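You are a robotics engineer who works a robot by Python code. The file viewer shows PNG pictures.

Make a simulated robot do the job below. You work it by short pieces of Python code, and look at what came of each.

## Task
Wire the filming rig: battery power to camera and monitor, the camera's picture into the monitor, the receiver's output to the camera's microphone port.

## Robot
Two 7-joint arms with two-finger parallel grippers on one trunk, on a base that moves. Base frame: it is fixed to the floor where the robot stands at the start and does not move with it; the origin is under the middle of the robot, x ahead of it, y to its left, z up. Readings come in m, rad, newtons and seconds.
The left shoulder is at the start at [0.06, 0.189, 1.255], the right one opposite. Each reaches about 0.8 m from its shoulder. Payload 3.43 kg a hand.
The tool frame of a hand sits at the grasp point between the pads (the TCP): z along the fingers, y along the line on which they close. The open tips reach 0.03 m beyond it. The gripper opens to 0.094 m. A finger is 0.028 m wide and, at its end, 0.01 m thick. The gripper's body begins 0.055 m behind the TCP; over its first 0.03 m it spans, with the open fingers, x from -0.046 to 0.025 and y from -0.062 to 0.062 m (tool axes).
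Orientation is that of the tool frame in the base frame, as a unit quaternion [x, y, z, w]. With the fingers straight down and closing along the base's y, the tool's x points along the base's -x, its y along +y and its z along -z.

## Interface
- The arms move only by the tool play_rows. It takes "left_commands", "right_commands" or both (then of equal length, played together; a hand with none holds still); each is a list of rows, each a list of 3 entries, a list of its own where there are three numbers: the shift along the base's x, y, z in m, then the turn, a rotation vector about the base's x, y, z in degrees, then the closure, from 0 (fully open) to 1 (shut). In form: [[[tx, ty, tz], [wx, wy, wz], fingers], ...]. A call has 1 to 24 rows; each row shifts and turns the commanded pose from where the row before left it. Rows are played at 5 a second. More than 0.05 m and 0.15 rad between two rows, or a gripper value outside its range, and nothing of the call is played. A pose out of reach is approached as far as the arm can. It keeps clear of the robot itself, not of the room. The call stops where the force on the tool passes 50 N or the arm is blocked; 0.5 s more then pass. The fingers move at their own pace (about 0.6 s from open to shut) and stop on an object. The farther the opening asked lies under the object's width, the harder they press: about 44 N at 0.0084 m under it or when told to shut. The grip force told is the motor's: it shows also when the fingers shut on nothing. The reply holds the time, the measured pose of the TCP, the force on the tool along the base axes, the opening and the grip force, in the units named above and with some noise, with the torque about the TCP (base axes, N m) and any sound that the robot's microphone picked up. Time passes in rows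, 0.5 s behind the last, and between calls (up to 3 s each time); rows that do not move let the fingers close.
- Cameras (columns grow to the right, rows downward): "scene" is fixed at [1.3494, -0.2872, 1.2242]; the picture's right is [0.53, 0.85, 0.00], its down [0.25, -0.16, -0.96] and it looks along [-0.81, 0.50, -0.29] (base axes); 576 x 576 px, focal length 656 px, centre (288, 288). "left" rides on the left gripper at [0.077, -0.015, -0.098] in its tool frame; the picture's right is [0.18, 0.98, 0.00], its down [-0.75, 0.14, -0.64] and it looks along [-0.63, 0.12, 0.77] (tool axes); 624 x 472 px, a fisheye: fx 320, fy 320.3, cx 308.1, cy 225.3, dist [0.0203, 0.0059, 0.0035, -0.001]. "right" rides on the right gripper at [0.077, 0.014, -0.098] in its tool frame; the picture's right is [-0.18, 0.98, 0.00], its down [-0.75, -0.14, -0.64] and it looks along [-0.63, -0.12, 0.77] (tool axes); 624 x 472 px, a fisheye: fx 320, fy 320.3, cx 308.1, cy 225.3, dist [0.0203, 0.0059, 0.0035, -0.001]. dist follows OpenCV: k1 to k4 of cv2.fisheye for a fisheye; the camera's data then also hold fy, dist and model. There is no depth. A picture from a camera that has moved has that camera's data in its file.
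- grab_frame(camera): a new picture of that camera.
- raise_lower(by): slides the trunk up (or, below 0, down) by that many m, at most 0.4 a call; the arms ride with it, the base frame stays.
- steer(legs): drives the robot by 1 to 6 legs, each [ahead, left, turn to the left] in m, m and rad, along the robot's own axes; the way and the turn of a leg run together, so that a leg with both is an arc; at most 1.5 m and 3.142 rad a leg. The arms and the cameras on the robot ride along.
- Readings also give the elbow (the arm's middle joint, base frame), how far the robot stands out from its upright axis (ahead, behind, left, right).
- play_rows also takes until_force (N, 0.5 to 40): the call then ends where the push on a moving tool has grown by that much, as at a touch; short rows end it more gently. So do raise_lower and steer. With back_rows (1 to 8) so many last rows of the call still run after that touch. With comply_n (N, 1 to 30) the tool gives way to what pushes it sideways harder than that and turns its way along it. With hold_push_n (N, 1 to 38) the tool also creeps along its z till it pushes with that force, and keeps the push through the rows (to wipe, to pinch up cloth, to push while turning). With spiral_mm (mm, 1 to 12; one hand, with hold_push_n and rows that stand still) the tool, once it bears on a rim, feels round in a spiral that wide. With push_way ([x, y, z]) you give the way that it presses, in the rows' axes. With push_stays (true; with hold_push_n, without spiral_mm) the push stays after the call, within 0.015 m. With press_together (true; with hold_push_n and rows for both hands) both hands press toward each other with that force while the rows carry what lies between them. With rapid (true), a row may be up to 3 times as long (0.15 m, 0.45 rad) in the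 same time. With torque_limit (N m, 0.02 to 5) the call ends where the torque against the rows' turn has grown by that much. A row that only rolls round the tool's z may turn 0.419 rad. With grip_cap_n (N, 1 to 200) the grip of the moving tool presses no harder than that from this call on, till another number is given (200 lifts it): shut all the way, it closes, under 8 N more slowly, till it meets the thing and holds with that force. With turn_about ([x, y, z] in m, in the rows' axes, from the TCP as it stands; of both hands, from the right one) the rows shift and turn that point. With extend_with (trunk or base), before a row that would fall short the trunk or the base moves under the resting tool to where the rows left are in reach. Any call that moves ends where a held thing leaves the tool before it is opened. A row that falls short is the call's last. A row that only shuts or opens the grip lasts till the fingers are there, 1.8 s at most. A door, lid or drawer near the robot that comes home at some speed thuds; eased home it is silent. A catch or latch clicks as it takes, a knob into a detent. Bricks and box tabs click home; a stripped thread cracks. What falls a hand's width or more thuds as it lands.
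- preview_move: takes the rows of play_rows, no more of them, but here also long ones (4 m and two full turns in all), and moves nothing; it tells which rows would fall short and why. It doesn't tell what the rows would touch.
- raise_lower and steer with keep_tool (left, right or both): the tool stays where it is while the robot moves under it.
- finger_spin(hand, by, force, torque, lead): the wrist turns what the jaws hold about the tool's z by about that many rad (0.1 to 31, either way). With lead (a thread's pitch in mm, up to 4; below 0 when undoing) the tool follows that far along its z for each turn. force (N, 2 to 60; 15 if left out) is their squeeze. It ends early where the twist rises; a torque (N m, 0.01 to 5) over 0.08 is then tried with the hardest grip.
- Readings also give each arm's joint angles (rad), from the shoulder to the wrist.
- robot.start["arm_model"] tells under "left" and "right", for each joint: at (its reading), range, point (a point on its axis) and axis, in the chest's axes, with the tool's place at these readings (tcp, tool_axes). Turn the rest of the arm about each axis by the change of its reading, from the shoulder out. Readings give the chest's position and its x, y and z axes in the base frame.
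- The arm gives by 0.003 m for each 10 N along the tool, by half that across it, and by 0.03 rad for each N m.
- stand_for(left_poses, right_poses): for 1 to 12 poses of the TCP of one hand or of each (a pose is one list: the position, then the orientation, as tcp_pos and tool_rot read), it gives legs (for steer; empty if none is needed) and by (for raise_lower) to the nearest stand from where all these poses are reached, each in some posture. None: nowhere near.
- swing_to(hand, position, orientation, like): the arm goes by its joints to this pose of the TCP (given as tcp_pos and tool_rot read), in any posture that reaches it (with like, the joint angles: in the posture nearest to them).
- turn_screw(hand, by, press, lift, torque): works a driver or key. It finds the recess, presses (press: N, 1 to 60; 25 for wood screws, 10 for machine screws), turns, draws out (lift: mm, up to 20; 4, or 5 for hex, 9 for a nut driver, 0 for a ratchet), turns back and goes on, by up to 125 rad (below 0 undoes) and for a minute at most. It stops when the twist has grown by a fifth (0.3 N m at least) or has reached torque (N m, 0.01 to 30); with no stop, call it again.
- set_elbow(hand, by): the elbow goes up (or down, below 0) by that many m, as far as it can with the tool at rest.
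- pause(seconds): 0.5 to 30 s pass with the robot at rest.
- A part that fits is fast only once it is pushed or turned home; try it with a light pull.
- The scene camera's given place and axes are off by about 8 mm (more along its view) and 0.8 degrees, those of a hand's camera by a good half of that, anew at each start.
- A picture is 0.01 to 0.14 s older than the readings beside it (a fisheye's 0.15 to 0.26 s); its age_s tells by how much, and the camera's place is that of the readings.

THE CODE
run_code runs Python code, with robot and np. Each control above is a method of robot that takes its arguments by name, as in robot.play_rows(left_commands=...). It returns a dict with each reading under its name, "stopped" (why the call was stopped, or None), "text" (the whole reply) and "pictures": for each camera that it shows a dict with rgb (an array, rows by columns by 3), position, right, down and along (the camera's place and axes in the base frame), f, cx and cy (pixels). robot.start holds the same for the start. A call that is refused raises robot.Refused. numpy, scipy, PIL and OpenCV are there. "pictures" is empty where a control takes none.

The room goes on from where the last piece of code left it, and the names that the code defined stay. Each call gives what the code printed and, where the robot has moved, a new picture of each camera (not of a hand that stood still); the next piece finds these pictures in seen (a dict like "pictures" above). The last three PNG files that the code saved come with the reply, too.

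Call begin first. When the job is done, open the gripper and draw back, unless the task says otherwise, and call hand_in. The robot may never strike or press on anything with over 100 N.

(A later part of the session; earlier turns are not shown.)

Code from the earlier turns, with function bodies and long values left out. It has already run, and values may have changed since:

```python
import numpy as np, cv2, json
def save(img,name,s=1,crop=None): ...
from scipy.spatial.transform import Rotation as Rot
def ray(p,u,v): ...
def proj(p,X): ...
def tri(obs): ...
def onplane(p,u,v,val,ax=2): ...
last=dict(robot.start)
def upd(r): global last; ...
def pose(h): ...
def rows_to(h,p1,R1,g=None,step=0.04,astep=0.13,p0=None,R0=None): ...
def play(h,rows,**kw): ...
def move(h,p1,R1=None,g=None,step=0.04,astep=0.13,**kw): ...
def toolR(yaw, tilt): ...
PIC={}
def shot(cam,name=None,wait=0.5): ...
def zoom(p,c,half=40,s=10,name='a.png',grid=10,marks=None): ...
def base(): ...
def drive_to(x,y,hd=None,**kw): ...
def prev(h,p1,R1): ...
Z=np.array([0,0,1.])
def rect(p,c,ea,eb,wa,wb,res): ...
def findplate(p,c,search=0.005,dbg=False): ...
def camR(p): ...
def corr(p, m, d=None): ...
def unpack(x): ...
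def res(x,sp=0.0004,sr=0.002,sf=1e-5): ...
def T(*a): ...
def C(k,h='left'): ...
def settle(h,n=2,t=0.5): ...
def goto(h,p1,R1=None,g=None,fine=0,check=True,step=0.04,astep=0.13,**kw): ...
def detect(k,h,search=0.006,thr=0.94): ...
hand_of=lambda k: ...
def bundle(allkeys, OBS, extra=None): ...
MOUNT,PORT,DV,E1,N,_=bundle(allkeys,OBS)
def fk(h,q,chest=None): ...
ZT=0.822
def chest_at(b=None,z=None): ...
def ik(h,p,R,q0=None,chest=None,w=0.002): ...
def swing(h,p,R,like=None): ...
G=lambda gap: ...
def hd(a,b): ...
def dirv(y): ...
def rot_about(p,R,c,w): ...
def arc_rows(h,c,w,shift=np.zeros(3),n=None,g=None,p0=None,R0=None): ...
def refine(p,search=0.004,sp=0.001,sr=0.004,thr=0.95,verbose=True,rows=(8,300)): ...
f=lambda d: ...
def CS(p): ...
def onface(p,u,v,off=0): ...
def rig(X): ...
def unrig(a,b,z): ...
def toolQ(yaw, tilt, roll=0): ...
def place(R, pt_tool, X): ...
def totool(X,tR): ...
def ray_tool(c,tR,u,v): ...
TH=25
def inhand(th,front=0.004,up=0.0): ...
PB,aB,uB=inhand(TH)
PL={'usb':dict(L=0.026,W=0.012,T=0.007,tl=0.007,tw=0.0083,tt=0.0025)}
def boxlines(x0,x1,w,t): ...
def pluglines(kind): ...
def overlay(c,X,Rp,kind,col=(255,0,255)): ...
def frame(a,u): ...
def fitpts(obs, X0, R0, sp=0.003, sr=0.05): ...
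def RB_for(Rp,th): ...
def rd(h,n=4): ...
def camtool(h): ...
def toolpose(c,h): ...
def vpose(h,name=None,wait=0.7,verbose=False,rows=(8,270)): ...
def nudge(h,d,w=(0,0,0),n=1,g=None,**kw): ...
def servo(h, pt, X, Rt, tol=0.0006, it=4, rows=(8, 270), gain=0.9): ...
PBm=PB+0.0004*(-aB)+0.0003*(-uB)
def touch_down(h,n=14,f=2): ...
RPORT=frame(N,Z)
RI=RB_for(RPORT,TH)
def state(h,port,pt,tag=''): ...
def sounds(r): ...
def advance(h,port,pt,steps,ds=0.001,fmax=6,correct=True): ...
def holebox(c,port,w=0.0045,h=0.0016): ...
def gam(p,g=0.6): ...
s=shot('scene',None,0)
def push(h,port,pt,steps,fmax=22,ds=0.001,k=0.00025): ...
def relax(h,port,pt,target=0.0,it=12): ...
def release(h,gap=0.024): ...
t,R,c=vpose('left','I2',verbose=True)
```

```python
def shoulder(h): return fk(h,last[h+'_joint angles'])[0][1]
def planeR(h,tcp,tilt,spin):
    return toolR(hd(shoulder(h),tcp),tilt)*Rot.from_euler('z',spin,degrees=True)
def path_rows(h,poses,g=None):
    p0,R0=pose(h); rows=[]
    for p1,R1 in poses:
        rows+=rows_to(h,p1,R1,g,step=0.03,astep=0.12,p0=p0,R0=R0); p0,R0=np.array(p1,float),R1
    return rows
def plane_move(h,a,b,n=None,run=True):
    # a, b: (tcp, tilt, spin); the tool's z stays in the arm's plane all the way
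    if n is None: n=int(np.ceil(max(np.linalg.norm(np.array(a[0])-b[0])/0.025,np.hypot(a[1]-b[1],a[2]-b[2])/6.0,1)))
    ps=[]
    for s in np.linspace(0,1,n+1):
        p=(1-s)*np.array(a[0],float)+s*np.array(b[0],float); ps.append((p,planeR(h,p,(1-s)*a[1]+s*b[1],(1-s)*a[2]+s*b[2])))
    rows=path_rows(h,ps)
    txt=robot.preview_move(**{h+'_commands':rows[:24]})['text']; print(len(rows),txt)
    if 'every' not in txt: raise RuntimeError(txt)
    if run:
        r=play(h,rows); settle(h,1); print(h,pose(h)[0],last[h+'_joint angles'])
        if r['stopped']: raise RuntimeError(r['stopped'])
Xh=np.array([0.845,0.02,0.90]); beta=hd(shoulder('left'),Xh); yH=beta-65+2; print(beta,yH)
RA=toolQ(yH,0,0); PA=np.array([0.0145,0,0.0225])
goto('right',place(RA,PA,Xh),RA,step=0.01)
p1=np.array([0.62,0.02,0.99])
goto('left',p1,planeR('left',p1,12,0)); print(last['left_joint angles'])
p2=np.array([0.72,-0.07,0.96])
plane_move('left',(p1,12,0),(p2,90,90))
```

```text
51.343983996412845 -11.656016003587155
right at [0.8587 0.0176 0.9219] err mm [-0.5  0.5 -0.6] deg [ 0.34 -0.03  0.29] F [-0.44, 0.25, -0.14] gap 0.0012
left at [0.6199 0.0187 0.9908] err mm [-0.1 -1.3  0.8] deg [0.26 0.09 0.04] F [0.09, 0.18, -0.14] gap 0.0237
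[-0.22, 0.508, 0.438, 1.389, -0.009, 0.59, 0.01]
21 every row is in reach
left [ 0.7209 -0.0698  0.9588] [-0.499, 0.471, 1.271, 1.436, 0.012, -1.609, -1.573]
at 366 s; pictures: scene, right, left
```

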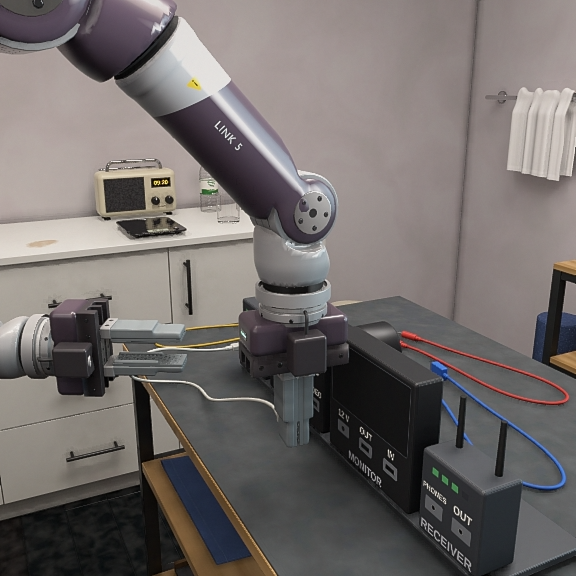

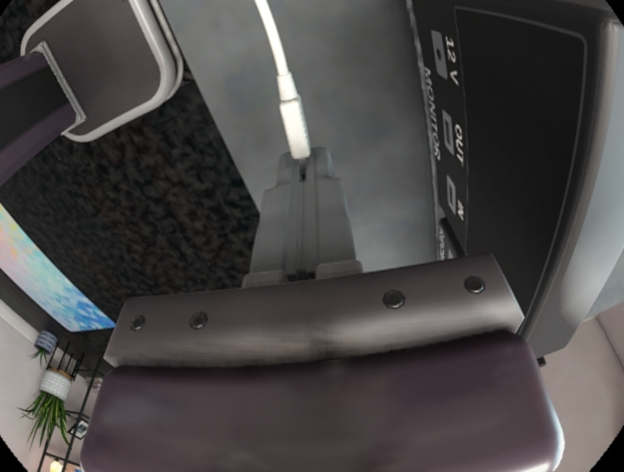

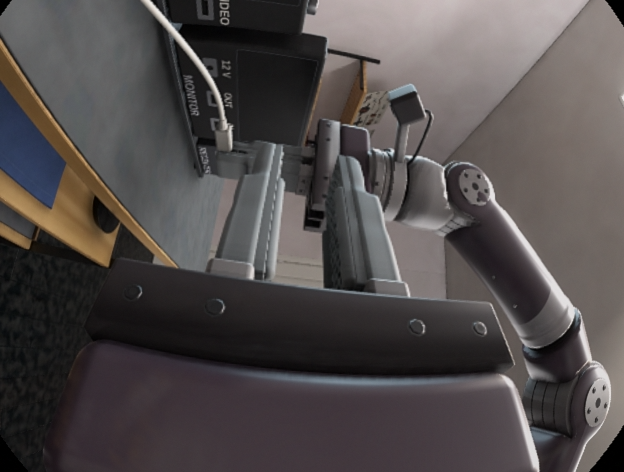

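```python
PL['usb'].update(W=0.0125,T=0.0072)
tr,Rr,cr=vpose('right','RH4',verbose=True)
Xp0=tr+Rr.apply(PA); Rp0=frame(Rr.apply([-1,0,0]),Rr.apply([0,-1,0])); print(Xp0,Rp0.as_matrix())
RB=RB_for(Rp0,TH)
goto('left',place(RB,PB,Xp0+Rp0.apply([-0.02,0,0.06])),RB,step=0.015)
goto('left',place(RB,PB,Xp0+Rp0.apply([-0.012,0,0.03])),RB,step=0.01)
print(last['left_joint angles'])
tl,Rl,cl=vpose('left','H4',verbose=True); tr,Rr,cr=vpose('right','RH4',0,verbose=True)
zoom(gam(PIC['H4'],0.8),proj(cl,Xp0+Rp0.apply([-0.013,0,0])),(35,35),12,'a.png',marks=overlay(cl,Xp0,Rp0,'usb'))
zoom(gam(PIC['RH4'],0.8),(296,128),(35,42),11,'b.png',marks=overlay(cr,Xp0,Rp0,'usb'))
```

```text
refine ['M12', 'MOUT'] d mm [-0.36  0.44 -0.45] deg [0.04 0.1  0.07] rms 0.02
[0.8458 0.0202 0.8985] [[ 0.9806  0.0005 -0.1962]
 [-0.1962 -0.0052 -0.9806]
 [-0.0015  1.     -0.005 ]]
left at [ 0.7814 -0.0485  0.8999] err mm [-1.7 -1.   1.7] deg [-0.35  0.07 -0.2 ] F [-0.38, -0.1, -0.49] gap 0.0237
left at [ 0.7983 -0.0189  0.8996] err mm [1.4 0.8 1.3] deg [-0.09 -0.18 -0.2 ] F [-0.33, 0.23, -0.02] gap 0.0237
[-0.571, 0.887, 1.068, 1.03, 0.026, -1.422, -1.576]
refine ['M12', 'MOUT', 'MIN'] d mm [1.33 0.59 1.56] deg [ 0.21 -0.14  0.21] rms 0.06
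refine ['M12', 'MOUT'] d mm [-0.31  0.46 -0.53] deg [0.04 0.1  0.08] rms 0.02
at 371 s; pictures: scene, left, a.png, b.png
```

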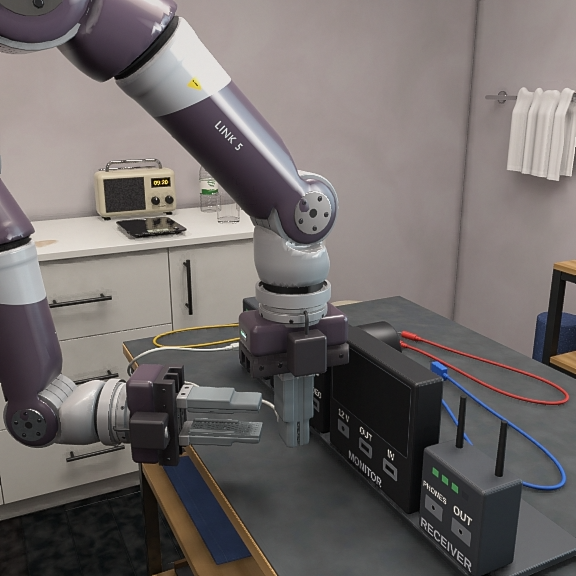

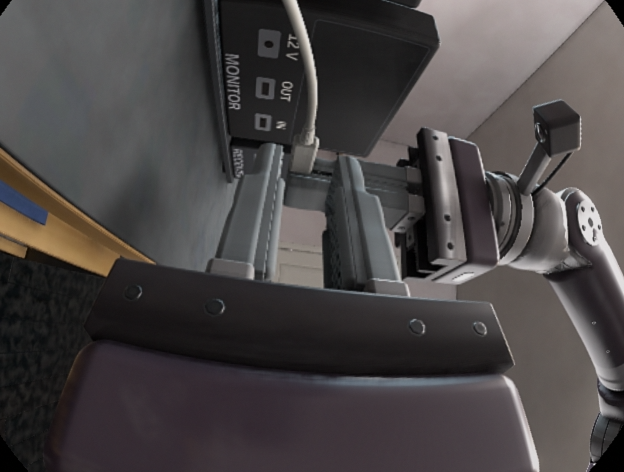

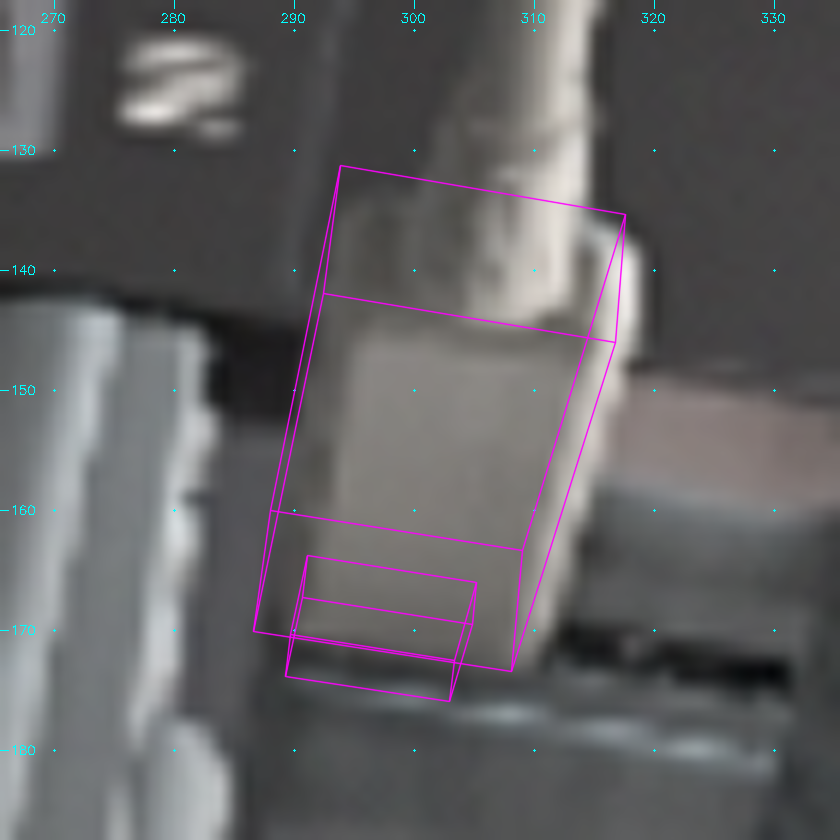

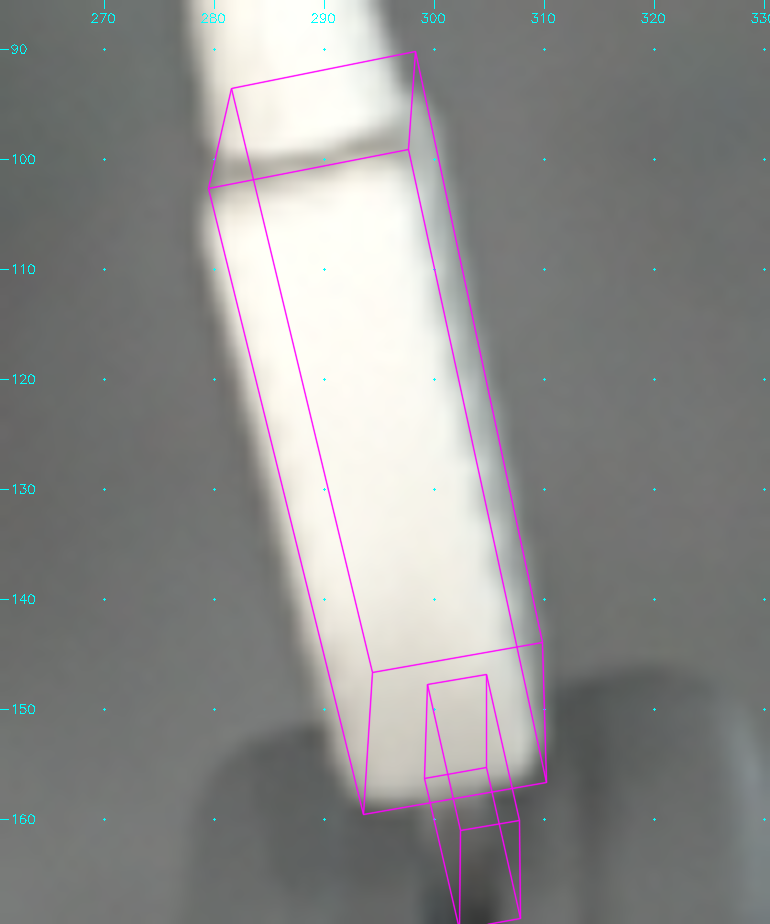

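```python
PBL=PB+np.array([0,-0.0009,0])
Xp=Xp0+Rp0.apply([0,0.0008,0.0003]); Rp=Rp0
servo('left',PBL,Xp+Rp.apply([-0.005,0,0.012]),RB,tol=0.001,it=2)
t,R,c=servo('left',PBL,Xp,RB)
print('plug in left tool',R.inv().apply(Xp-t),PBL,last['left_mean force'],last['right_mean force'])
t,R,c=vpose('left','H5',0)
a=zoom(gam(PIC['H5'],0.7),(305,185),(35,40),9,None,marks=overlay(c,Xp,Rp,'usb'))
play('left',[[[0,0,0],[0,0,0],G(0.016)]]*2+[[[0,0,0],[0,0,0],1.0]]*3); settle('left',1)
print(last['left_finger_gap'],last['left_grip_force'],last['left_mean force'],last['right_mean force'],last['right_finger_gap'])
t,R,c=vpose('left','H6'); b=zoom(gam(PIC['H6'],0.7),(305,185),(35,40),9,None,marks=overlay(c,Xp,Rp,'usb'))
print('plug in left tool',R.inv().apply(Xp-t))
save(np.hstack([a,b]),'a.png')
```

```text
servo err mm [ 8.04 15.31 -0.8 ] deg [-0.14  0.31  0.01] vis
 servo err mm [-0.17  1.12  0.2 ] deg [-0.19  0.02 -0.19] vis
 servo err mm [ 0.85  0.66 -0.5 ] deg [-0.21  0.06 -0.28] vis
 servo err mm [ 8.01 11.43 -0.54] deg [-0.22  0.06 -0.28] vis
 servo err mm [0.62 0.26 0.34] deg [ 0.15 -0.19  0.  ] vis
 servo err mm [-0.23 -0.79 -0.54] deg [ 0.04 -0.2  -0.02] vis
 servo err mm [-0.16 -0.25  0.77] deg [-0.05 -0.18 -0.  ] vis
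 servo err mm [0.21 1.5  0.63] deg [ 0.17 -0.14 -0.09] vis
plug in left tool [-0.0169 -0.0003  0.0302] [-0.0176 -0.0009  0.0289] [-0.01, -0.04, -0.1] [-0.14, 0.06, -0.33]
0.0117 44.2 [-0.74, -0.09, 0.22] [0.84, 0.19, -0.42] 0.0012
plug in left tool [-0.0172 -0.0011  0.0296]
at 383 s; pictures: scene, left, a.png
```

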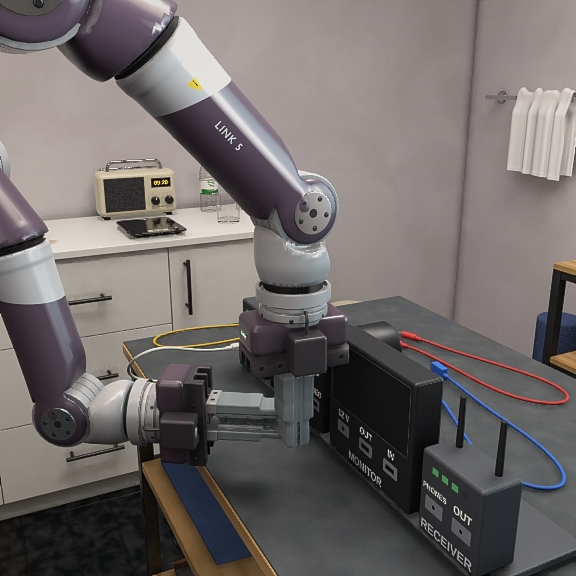

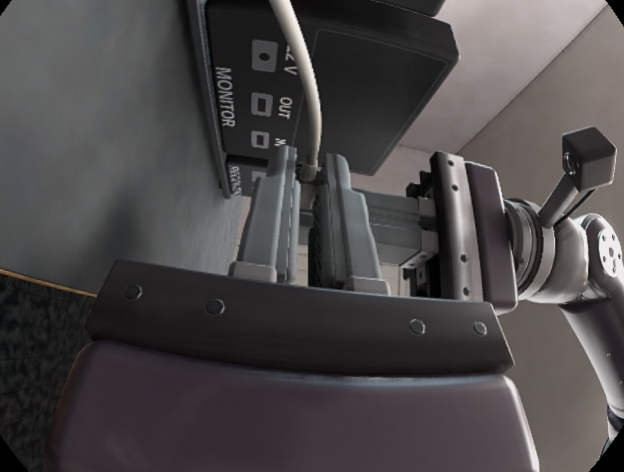

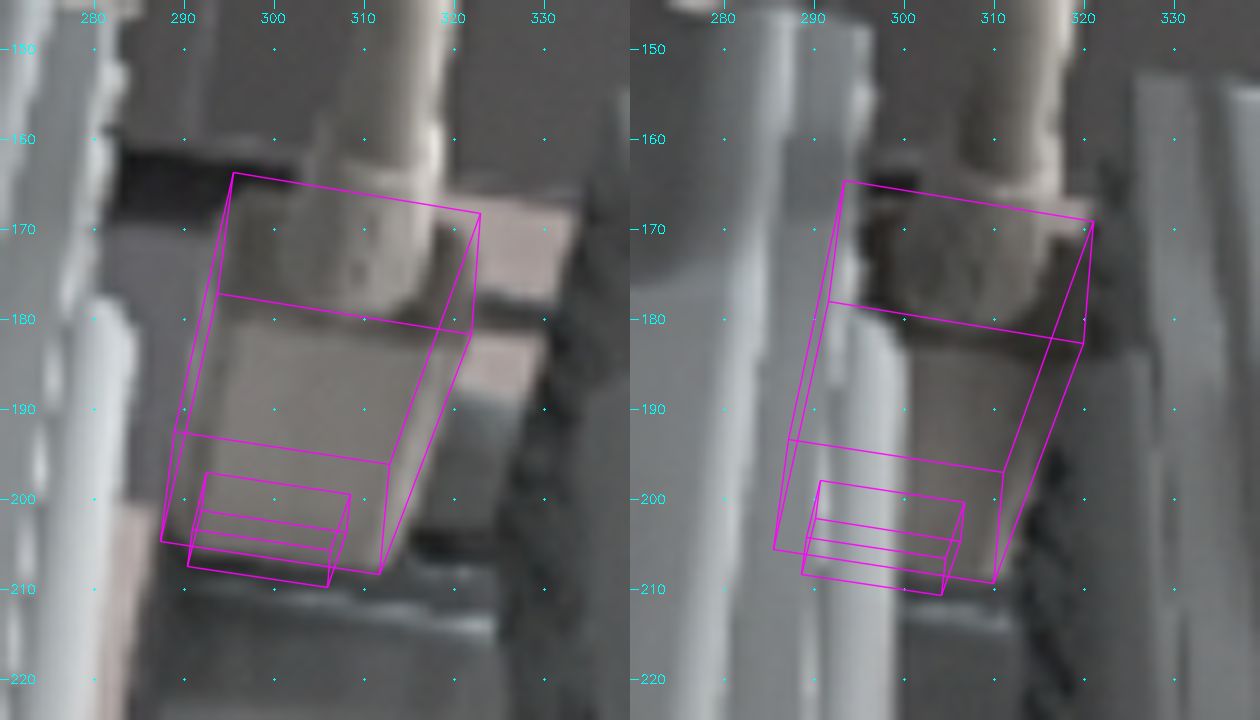

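```python
PB1=PBm+np.array([0,-0.001,0])+0.0004*aB-0.0003*uB; print(PB1)
play('right',[[[0,0,0],[0,0,0],G(0.016)]]*3)
nudge('right',0.05*dirv(yH),n=5)
tl,Rl,cl=vpose('left','H7',verbose=True); tr,Rr,cr=vpose('right','RH7',0,verbose=True)
Xq=tl+Rl.apply(PB1); Rq=Rl*frame(aB,uB)
a=zoom(gam(PIC['H7'],0.7),(305,190),(28,35),11,None,marks=overlay(cl,Xq,Rq,'usb'))
b=zoom(gam(PIC['RH7'],0.8),proj(cr,Xq),(28,35),11,None,marks=overlay(cr,Xq,Rq,'usb'))
def side(*ims):
    H=max(i.shape[0] for i in ims); return np.hstack([np.pad(i,((0,H-i.shape[0]),(0,4),(0,0))) for i in ims])
save(side(a,b),'a.png')
```

```text
[-0.0174 -0.001   0.0294]
refine ['M12', 'MOUT', 'MIN'] d mm [0.83 0.37 1.06] deg [ 0.13 -0.08  0.2 ] rms 0.05
refine ['MOUT', 'MIN'] d mm [-0.17 -0.32 -0.12] deg [-0.06  0.    0.06] rms 0.02
at 387 s; pictures: scene, right, a.png
```

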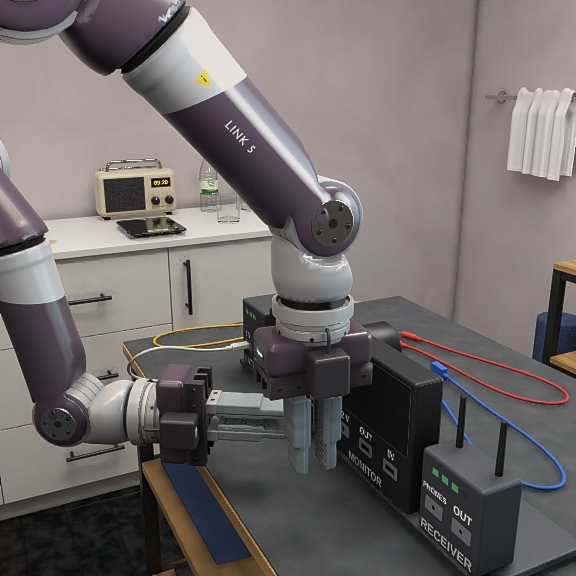

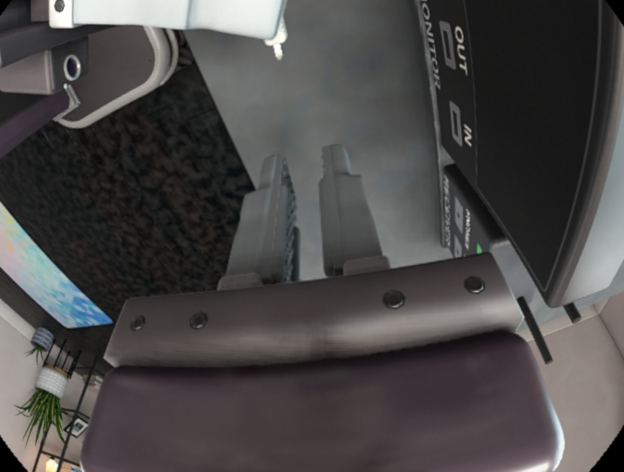

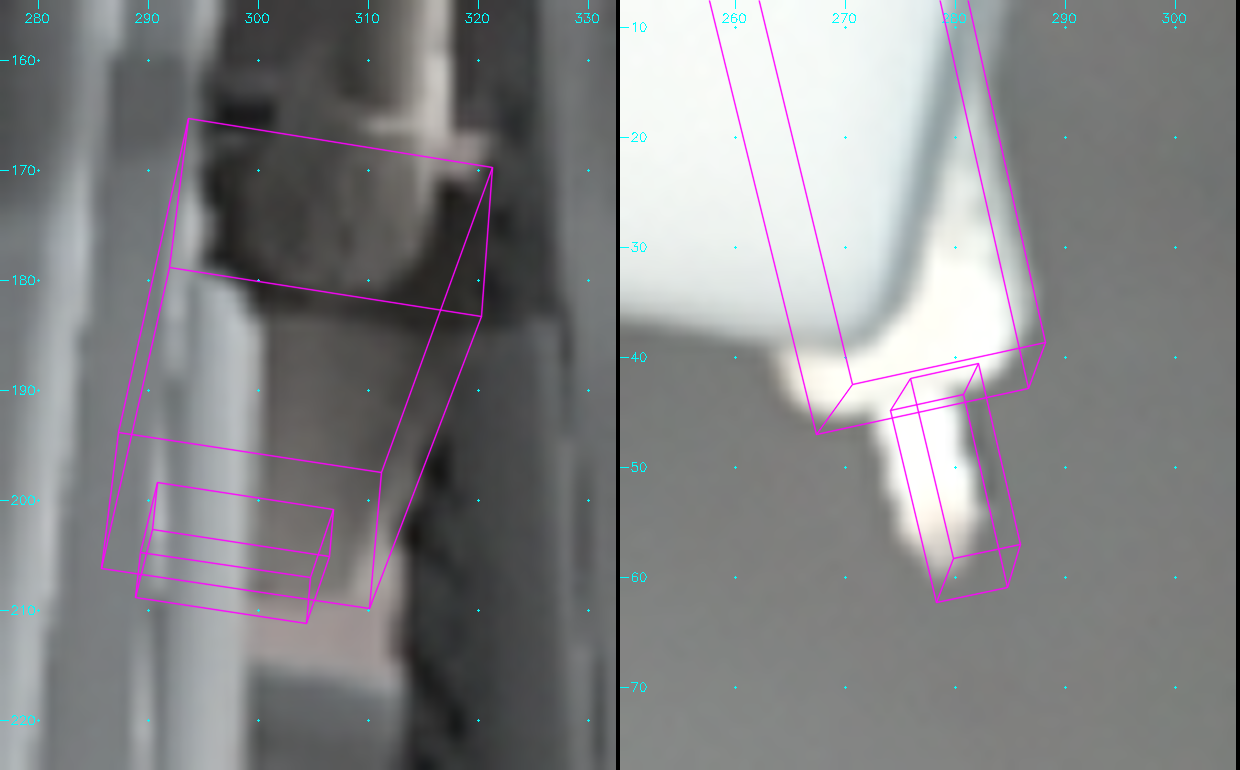

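```python
goto('right',[1.0,-0.02,0.98],toolQ(0,0))
goto('right',[1.10,-0.12,1.06],toolQ(30,0))
t,R=settle('left',1)
pa=t+np.array([-0.02,-0.015,0.02])
pb=np.array([0.67,0.03,0.93])
plane_move('left',(pa,90,90),(pb,15,0))
goto('left',place(RI,PB1,PORT['C5']-0.03*N+[0,0,0.008]),RI,step=0.01,astep=0.05); print(last['left_joint angles'])
PB2=PB1+0.0002*uB
servo('left',PB2,PORT['C5']-0.016*N,RI,it=2)
t,R,c=vpose('left','I3',verbose=True)
zoom(gam(PIC['I3']),(305,200),(35,35),12,'a.png',marks=overlay(c,t+R.apply(PB2),R*frame(aB,uB),'usb')+holebox(c,'C5'))
```

```text
right at [ 0.9986 -0.0176  0.9788] err mm [-1.4  2.4 -1.2] deg [ 0.11  0.   -0.11] F [-0.02, -0.06, -0.34] gap 0.0161
right at [ 1.1016 -0.1215  1.0592] err mm [ 1.6 -1.5 -0.8] deg [-0.25  0.05 -0.34] F [0.38, 0.31, 0.21] gap 0.0161
22 every row is in reach
left [0.6683 0.0298 0.9314] [-0.3, 0.852, 0.098, 1.531, -0.012, 0.398, 0.009]
left at [0.6483 0.0558 0.8957] err mm [-0.1 -0.9  0.5] deg [-0.31 -0.04 -0.02] F [0.14, -0.05, -0.03] gap 0.0117
[-0.293, 0.826, 0.337, 1.414, -0.695, 0.19, 0.96]
 servo err mm [ 1.32 14.96 -8.66] deg [0.16 0.11 0.05] vis
 servo err mm [-0.59  0.53 -0.92] deg [0.32 0.09 0.06] vis
 servo err mm [ 0.76 -0.35  0.08] deg [0.2  0.12 0.08] vis
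refine ['CMIC', 'CVID', 'M12'] d mm [-0.78  0.18  0.32] deg [ 0.05 -0.01  0.08] rms 0.01
at 404 s; pictures: scene, right, left, a.png
```

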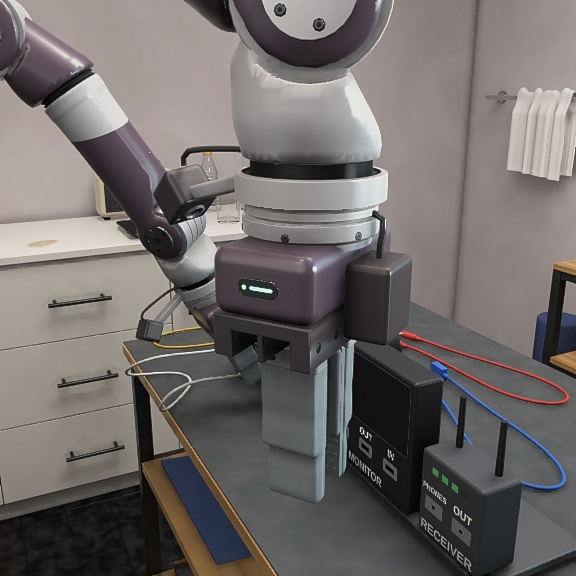

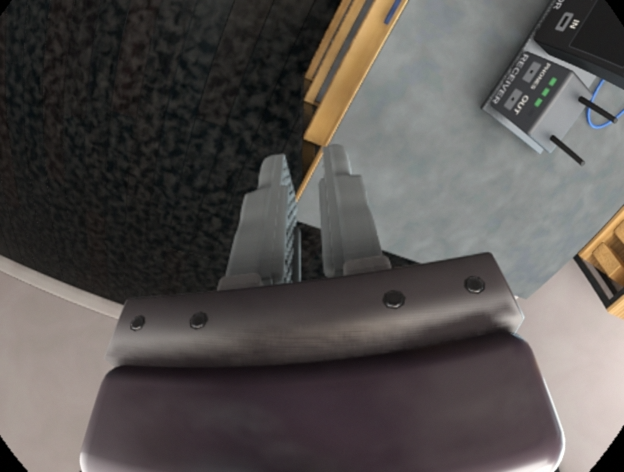

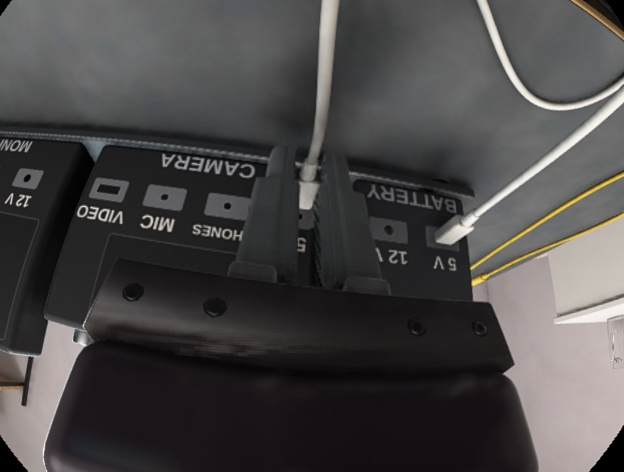

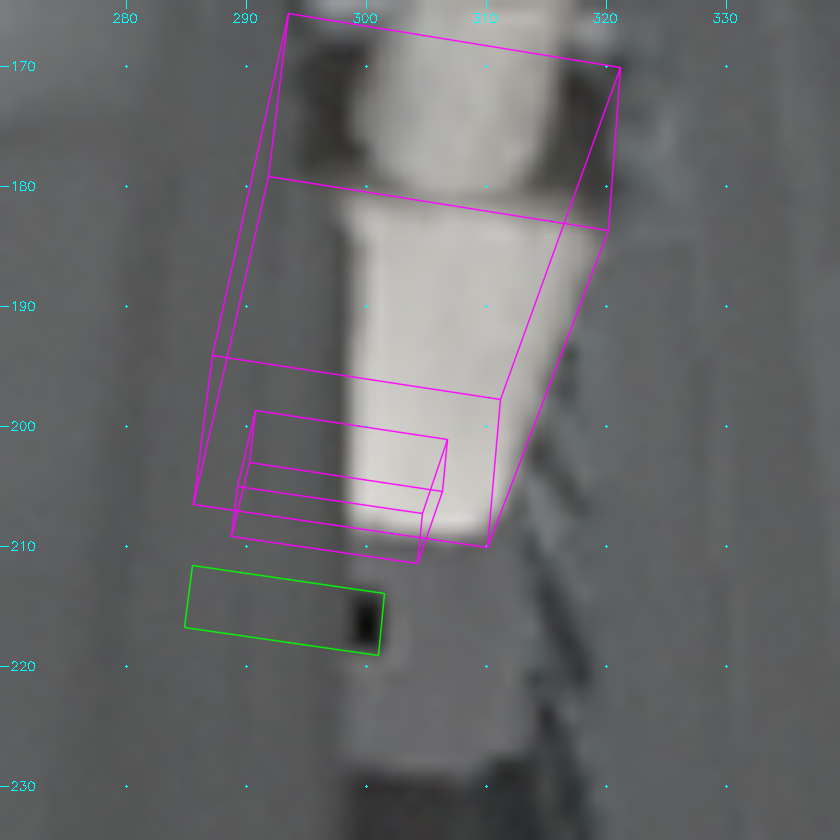

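```python
X,F,c=advance('left','C5',PB2,16,fmax=7)
```

```text
start lat -0.79 depth -15.75 up -0.10 mm | F lat 0.3 n -0.0 up -0.2 | gap 0.0117 
0 lat 0.16 depth -14.99 up 0.28 mm | F lat -0.1 n 0.3 up -0.1 | gap 0.0117 
1 lat 0.14 depth -15.01 up 0.28 mm | F lat 0.0 n 0.1 up -0.1 | gap 0.0117 
2 lat 0.20 depth -12.97 up 0.18 mm | F lat -0.1 n 0.3 up -0.2 | gap 0.0117 
3 lat -0.41 depth -12.64 up 0.53 mm | F lat 0.0 n -0.1 up -0.3 | gap 0.0117 
4 lat 0.59 depth -11.16 up -0.58 mm | F lat -0.1 n 0.2 up 0.2 | gap 0.0117 
5 lat 0.53 depth -9.91 up -0.40 mm | F lat 0.0 n -0.3 up -0.2 | gap 0.0117 
6 lat 0.04 depth -9.27 up -0.22 mm | F lat 0.0 n 0.0 up 0.1 | gap 0.0117 
7 lat -0.01 depth -8.19 up -0.21 mm | F lat -0.4 n -0.2 up -0.4 | gap 0.0117 
8 lat -0.11 depth -7.34 up -0.07 mm | F lat -0.1 n -0.2 up -0.3 | gap 0.0117 
9 lat -0.10 depth -6.81 up -0.24 mm | F lat 0.4 n -0.3 up -0.3 | gap 0.0117 
10 lat -0.18 depth -5.89 up -0.26 mm | F lat -0.8 n -1.4 up -0.2 | gap 0.0117 
11 lat -0.12 depth -5.28 up -0.30 mm | F lat -0.5 n -3.4 up -0.2 | gap 0.0117 
12 lat -0.13 depth -4.80 up -0.26 mm | F lat -0.6 n -4.6 up -0.0 | gap 0.0117 
13 lat -0.10 depth -4.64 up -0.24 mm | F lat -0.5 n -5.6 up 0.5 | gap 0.0117 
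14 lat 0.00 depth -3.69 up -0.32 mm | F lat -0.0 n -7.2 up 1.3 | gap 0.0117
at 423 s; pictures: scene, left
```

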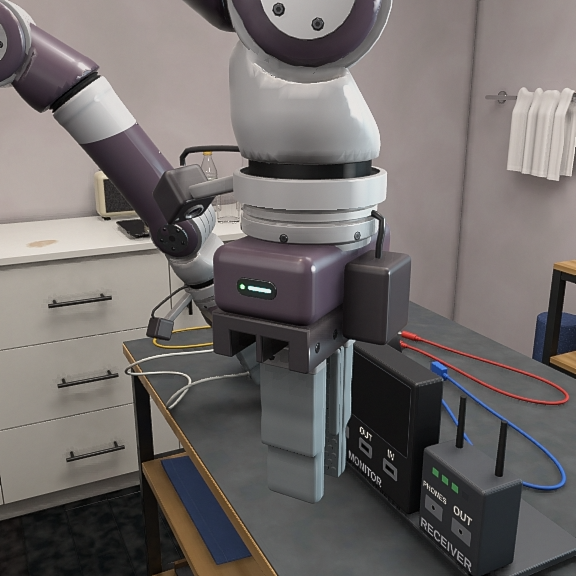

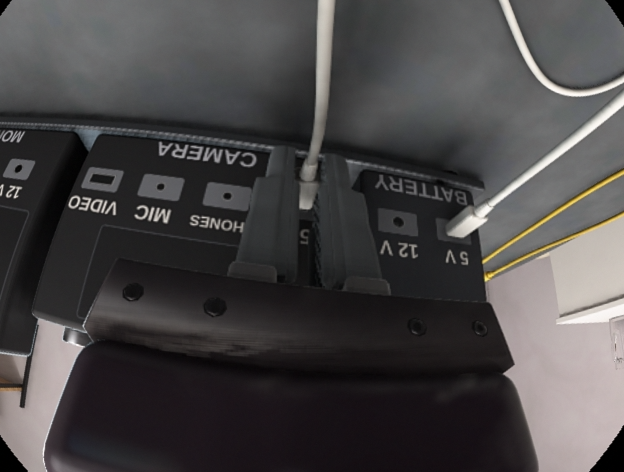

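```python
X,F,c=push('left','C5',PB2,10,fmax=15)
relax('left','C5',PB2,0)
print('pull'); X,F,c=relax('left','C5',PB2,3.0,4)
relax('left','C5',PB2,-1.0,4)
```

```text
start lat 0.00 depth -3.68 up -0.33 mm | F lat 0.3 n -7.1 up 1.1 | gap 0.0117 
0 lat -0.00 depth -3.37 up -0.31 mm | F lat 0.2 n -8.3 up 1.5 | gap 0.0117 
1 lat -0.11 depth -3.05 up -0.27 mm | F lat 1.8 n -9.0 up 1.1 | gap 0.0117 
2 lat -0.18 depth -2.53 up -0.26 mm | F lat 1.0 n -11.1 up 1.5 | gap 0.0117 
  >> heard: snap
3 lat -0.14 depth 0.52 up -0.33 mm | F lat 0.2 n -8.2 up 0.2 | gap 0.0117 
4 lat -0.06 depth 0.73 up -0.34 mm | F lat 0.1 n -8.8 up 0.8 | gap 0.0117 
5 lat -0.12 depth 1.00 up -0.39 mm | F lat -0.7 n -11.4 up 1.9 | gap 0.0117 
6 lat -0.07 depth 0.96 up -0.36 mm | F lat 0.2 n -14.1 up 2.5 | gap 0.0117 
7 lat -0.09 depth 0.99 up -0.35 mm | F lat 1.0 n -13.4 up 1.1 | gap 0.0117 
8 lat -0.03 depth 0.95 up -0.31 mm | F lat 0.5 n -17.4 up 1.1 | gap 0.0117 
relax lat -0.03 depth 0.97 up -0.32 mm | F lat 0.6 n -17.4 up 1.1 | gap 0.0117 
relax lat -0.08 depth 1.02 up -0.34 mm | F lat -1.1 n -12.6 up 0.1 | gap 0.0117 
relax lat -0.08 depth 1.00 up -0.33 mm | F lat 0.4 n -9.0 up -1.2 | gap 0.0117 
relax lat -0.09 depth 1.01 up -0.34 mm | F lat -0.1 n -3.6 up -2.2 | gap 0.0117 
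relax lat -0.06 depth 1.00 up -0.33 mm | F lat -0.6 n -0.7 up -2.7 | gap 0.0117 
relax lat -0.09 depth 1.00 up -0.36 mm | F lat -1.7 n -1.0 up -1.1 | gap 0.0117 
pull
relax lat -0.09 depth 1.01 up -0.36 mm | F lat -1.5 n -1.3 up -1.3 | gap 0.0117 
relax lat -0.06 depth 0.95 up -0.35 mm | F lat -1.2 n 4.6 up -1.1 | gap 0.0117 
relax lat -0.06 depth 0.96 up -0.35 mm | F lat -1.0 n 4.7 up -1.4 | gap 0.0117 
relax lat -0.09 depth 0.93 up -0.34 mm | F lat 0.8 n 3.8 up -0.9 | gap 0.0117 
relax lat -0.10 depth 0.92 up -0.33 mm | F lat 0.7 n 3.5 up -0.9 | gap 0.0117 
relax lat -0.10 depth 0.92 up -0.36 mm | F lat -0.2 n 1.4 up 1.8 | gap 0.0117 
relax lat -0.11 depth 0.95 up -0.36 mm | F lat 1.6 n -1.3 up 0.1 | gap 0.0117
at 447 s; pictures: scene, left
```

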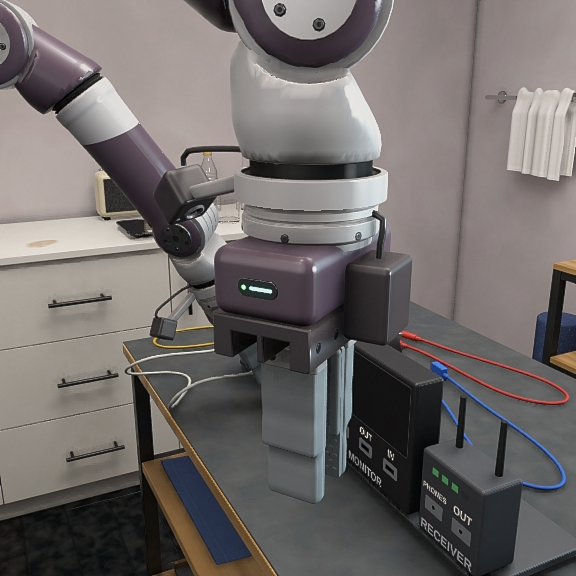

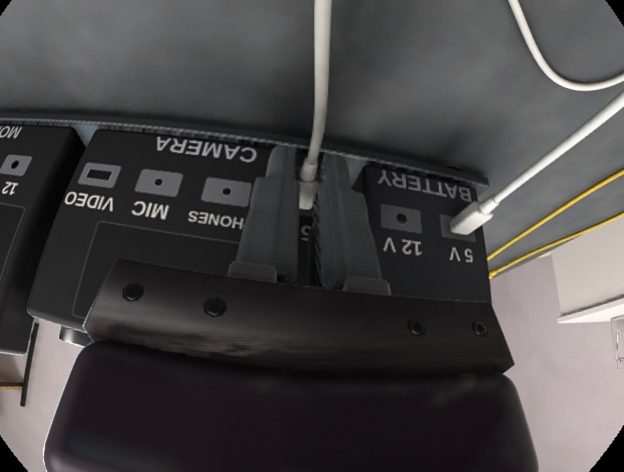

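```python
release('left')
goto('left',[0.60,0.0,1.0],toolQ(80,10))
goto('right',[1.20,-0.20,1.08],toolQ(60,0))
t,R,c=vpose('left','O1',verbose=True); save(gam(PIC['O1'],0.8)['rgb'],'a.png',2,(0,0,624,320))
s=shot('scene',None,0); save(s['rgb'],'b.png',3,(90,280,390,500))
print(last['left_joint angles'])
```

```text
left at [0.5973 0.0013 1.    ] err mm [-2.7  1.3  0. ] deg [0.27 0.02 0.15] F [0.13, -0.05, -0.01] gap 0.0237
Traceback (most recent call last):
  File "code63", line 3, in <module>
    goto('right',[1.20,-0.20,1.08],toolQ(60,0))
    ~~~~^^^^^^^^^^^^^^^^^^^^^^^^^^^^^^^^^^^^^^^
  File "code18", line 14, in goto
    raise RuntimeError('preview: '+t)
RuntimeError: preview: right hand would fall short: row 3 (row 3: joint 3, 6 at its end (1 is at the shoulder); short by 0.033 m and 0.14 rad; the last pose is in reach with the trunk moved by 0.05 m; with extend_with the robot looks for a place from which the rows are in reach)
at 453 s; pictures: scene, left
```

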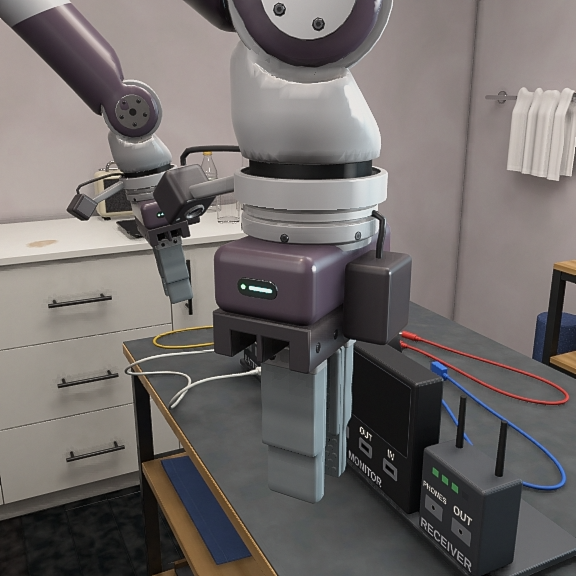

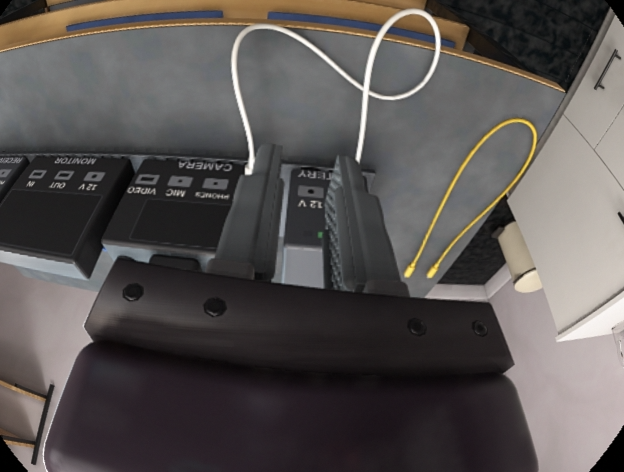

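```python
goto('right',[1.08,-0.28,1.04],toolQ(70,0))
goto('left',[0.45,-0.02,1.0],toolQ(88,12))
drive_to(0.63,-0.36)
print(pose('left')[0],pose('right')[0])
Ry=toolQ(88,20)
goto('left',[0.435,0.27,0.93],Ry,g=G(0.05))
goto('left',[0.432,0.30,0.885],Ry)
print(last['left_joint angles'])
p=shot('left','Y0'); zoom(p,(320,135),(80,60),7,'a.png')
```

```text
right at [ 1.0797 -0.2786  1.0399] err mm [-0.3  1.4 -0.1] deg [-0.09 -0.07 -0.36] F [0.02, 0.09, -0.34] gap 0.0161
left at [ 0.4513 -0.0209  0.9985] err mm [ 1.3 -0.9 -1.5] deg [-0.07 -0.06  0.28] F [-0.06, 0.02, -0.08] gap 0.0237
base [ 0.6267 -0.3618  1.475 ] 84.5 None [0.519, 0.261, 0.295, 0.457]
[0.4257 0.1452 0.9989] [ 1.0545 -0.1159  1.0397]
left at [0.4381 0.2721 0.9291] err mm [ 3.1  2.1 -0.9] deg [-0.12 -0.08 -0.32] F [-0.03, -0.11, 0.2] gap 0.0497
left at [0.4314 0.2993 0.8843] err mm [-0.6 -0.7 -0.7] deg [0.19 0.13 0.3 ] F [-0.21, 0.12, 0.06] gap 0.0497
[0.124, 1.096, 0.094, 1.21, 0.052, 0.391, -0.106]
at 464 s; pictures: scene, right, left, a.png
```

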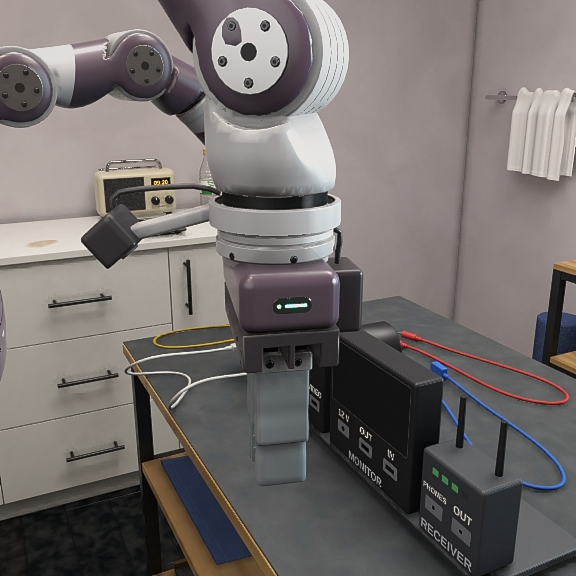

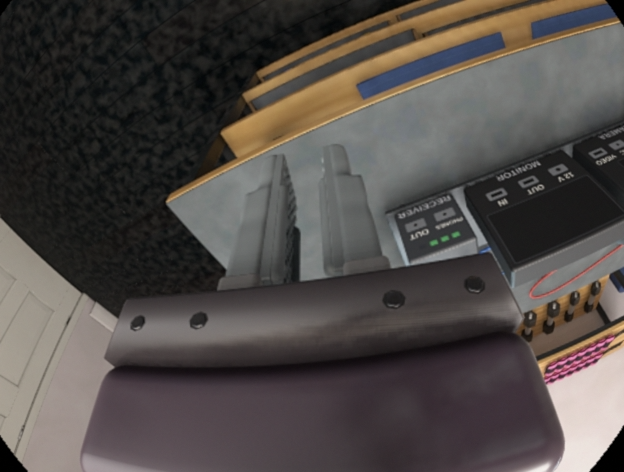

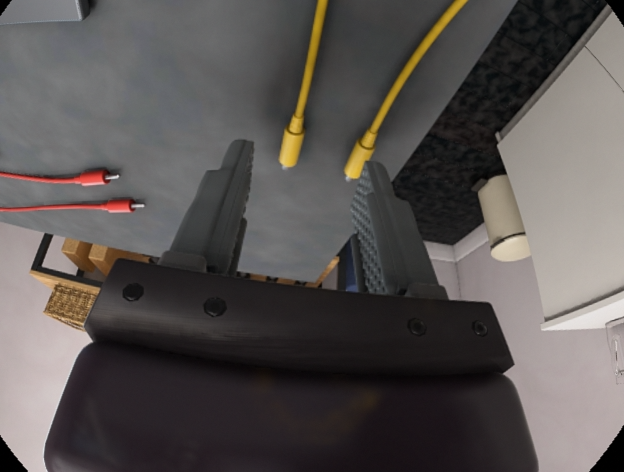

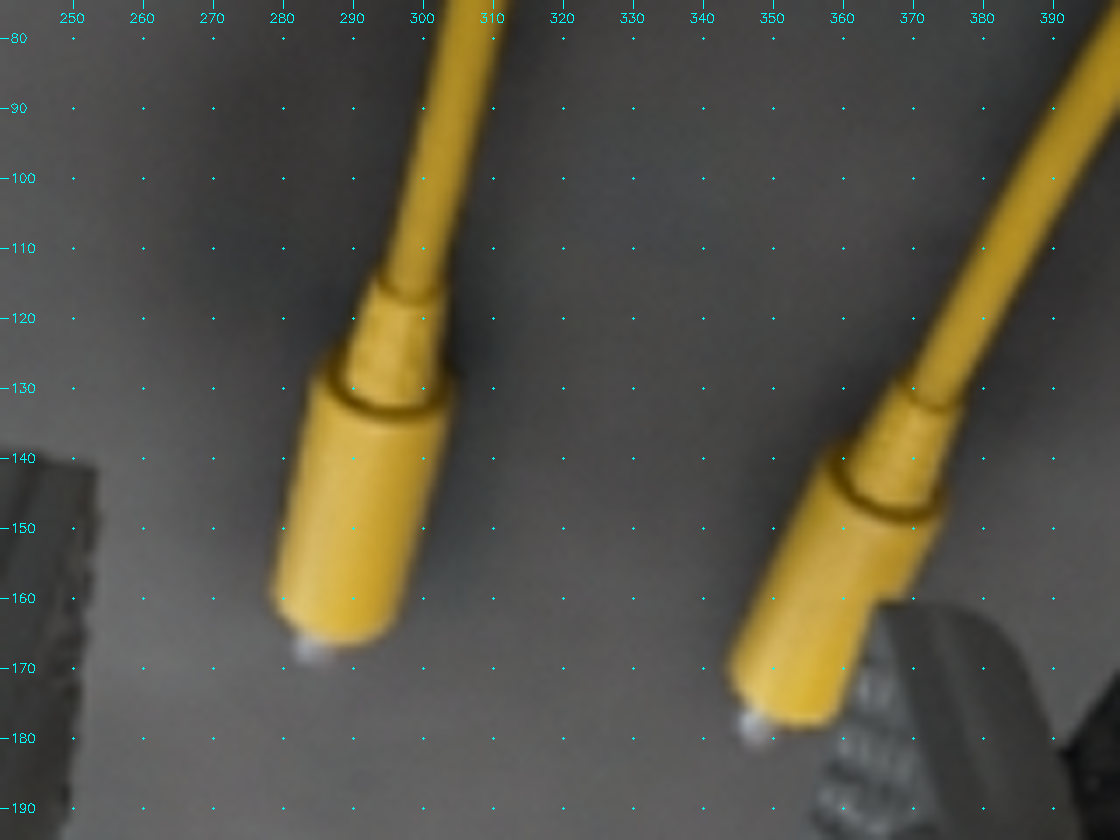

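```python
PL['barrel']=dict(L=0.026,D=0.011,tl=0.0095,td=0.0055)
Ly=C('Ly'); c=C('Y0'); zc=ZT+0.0055
f_,r_,tip_=[onplane(Ly,u,v,zc) for u,v in((300.8,200),(260.5,191.8),(315.3,202.5))]
print(f_,r_,tip_,np.linalg.norm(f_-r_),np.linalg.norm(tip_-f_),hd(r_,f_))
f1,r1=[onplane(c,u,v,zc) for u,v in((287.2,160.6),(294.6,128.6))]
print(f1,r1,np.linalg.norm(f1-r1),hd(r1,f1))
yY=(hd(r_,f_)+hd(r1,f1))/2
Rp=frame(dirv(yY),Z); Xp=f1
a=zoom(PIC['Y0'],(292,145),(28,35),11,None,marks=overlay(c,Xp,Rp,'barrel'))
b=zoom(PIC['Ly'],(285,195),(35,35),11,None,marks=overlay(Ly,f_,Rp,'barrel'))
save(side(a,b),'a.png')
def inhand_table(th,axis_h,front=0.0025,clear=0.0004):
    # plug face centre in the tool frame when the finger's rear corner is 'clear' above the table
    up=axis_h-clear-0.028*np.sin(np.radians(th))
    return inhand(th,front,up)
PY,aY,uY=inhand_table(20,0.0055,0.003); PY=PY+[0,-0.001,0]; print(PY)
RY=RB_for(Rp,20)
play('left',[[[0,0,0],[0,0,0],G(0.026)]]*2)
goto('left',place(RY,PY,Xp+[0,0,0.016]),RY,step=0.01)
goto('left',place(RY,PY,Xp+[0,0,0.004]),RY,step=0.005)
t,R,c=vpose('left','Y1'); zoom(gam(PIC['Y1'],0.8),(305,170),(40,45),10,'b.png',marks=overlay(c,Xp,Rp,'barrel'))
print(R.inv().apply(Xp-t))
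```

```text
[0.4403 0.3347 0.8275] [0.4385 0.3086 0.8275] [0.4405 0.3442 0.8275] 0.026227948289068208 0.00951361402462901 86.11443934507058
[0.4419 0.3366 0.8275] [0.4403 0.3098 0.8275] 0.02693634974720315 86.61382909807041
[-0.0153 -0.001   0.0324]
left at [0.4399 0.3114 0.87  ] err mm [0.6 0.1 1.3] deg [ 0.2  -0.03  0.01] F [-0.08, -0.3, -0.09] gap 0.0259
left at [0.438  0.3121 0.8581] err mm [-1.3  0.8  1.4] deg [-0.37  0.09 -0.05] F [0.15, 0.44, 0.22] gap 0.0259
[-0.0138 -0.0026  0.0375]
at 468 s; pictures: scene, left, a.png, b.png
```

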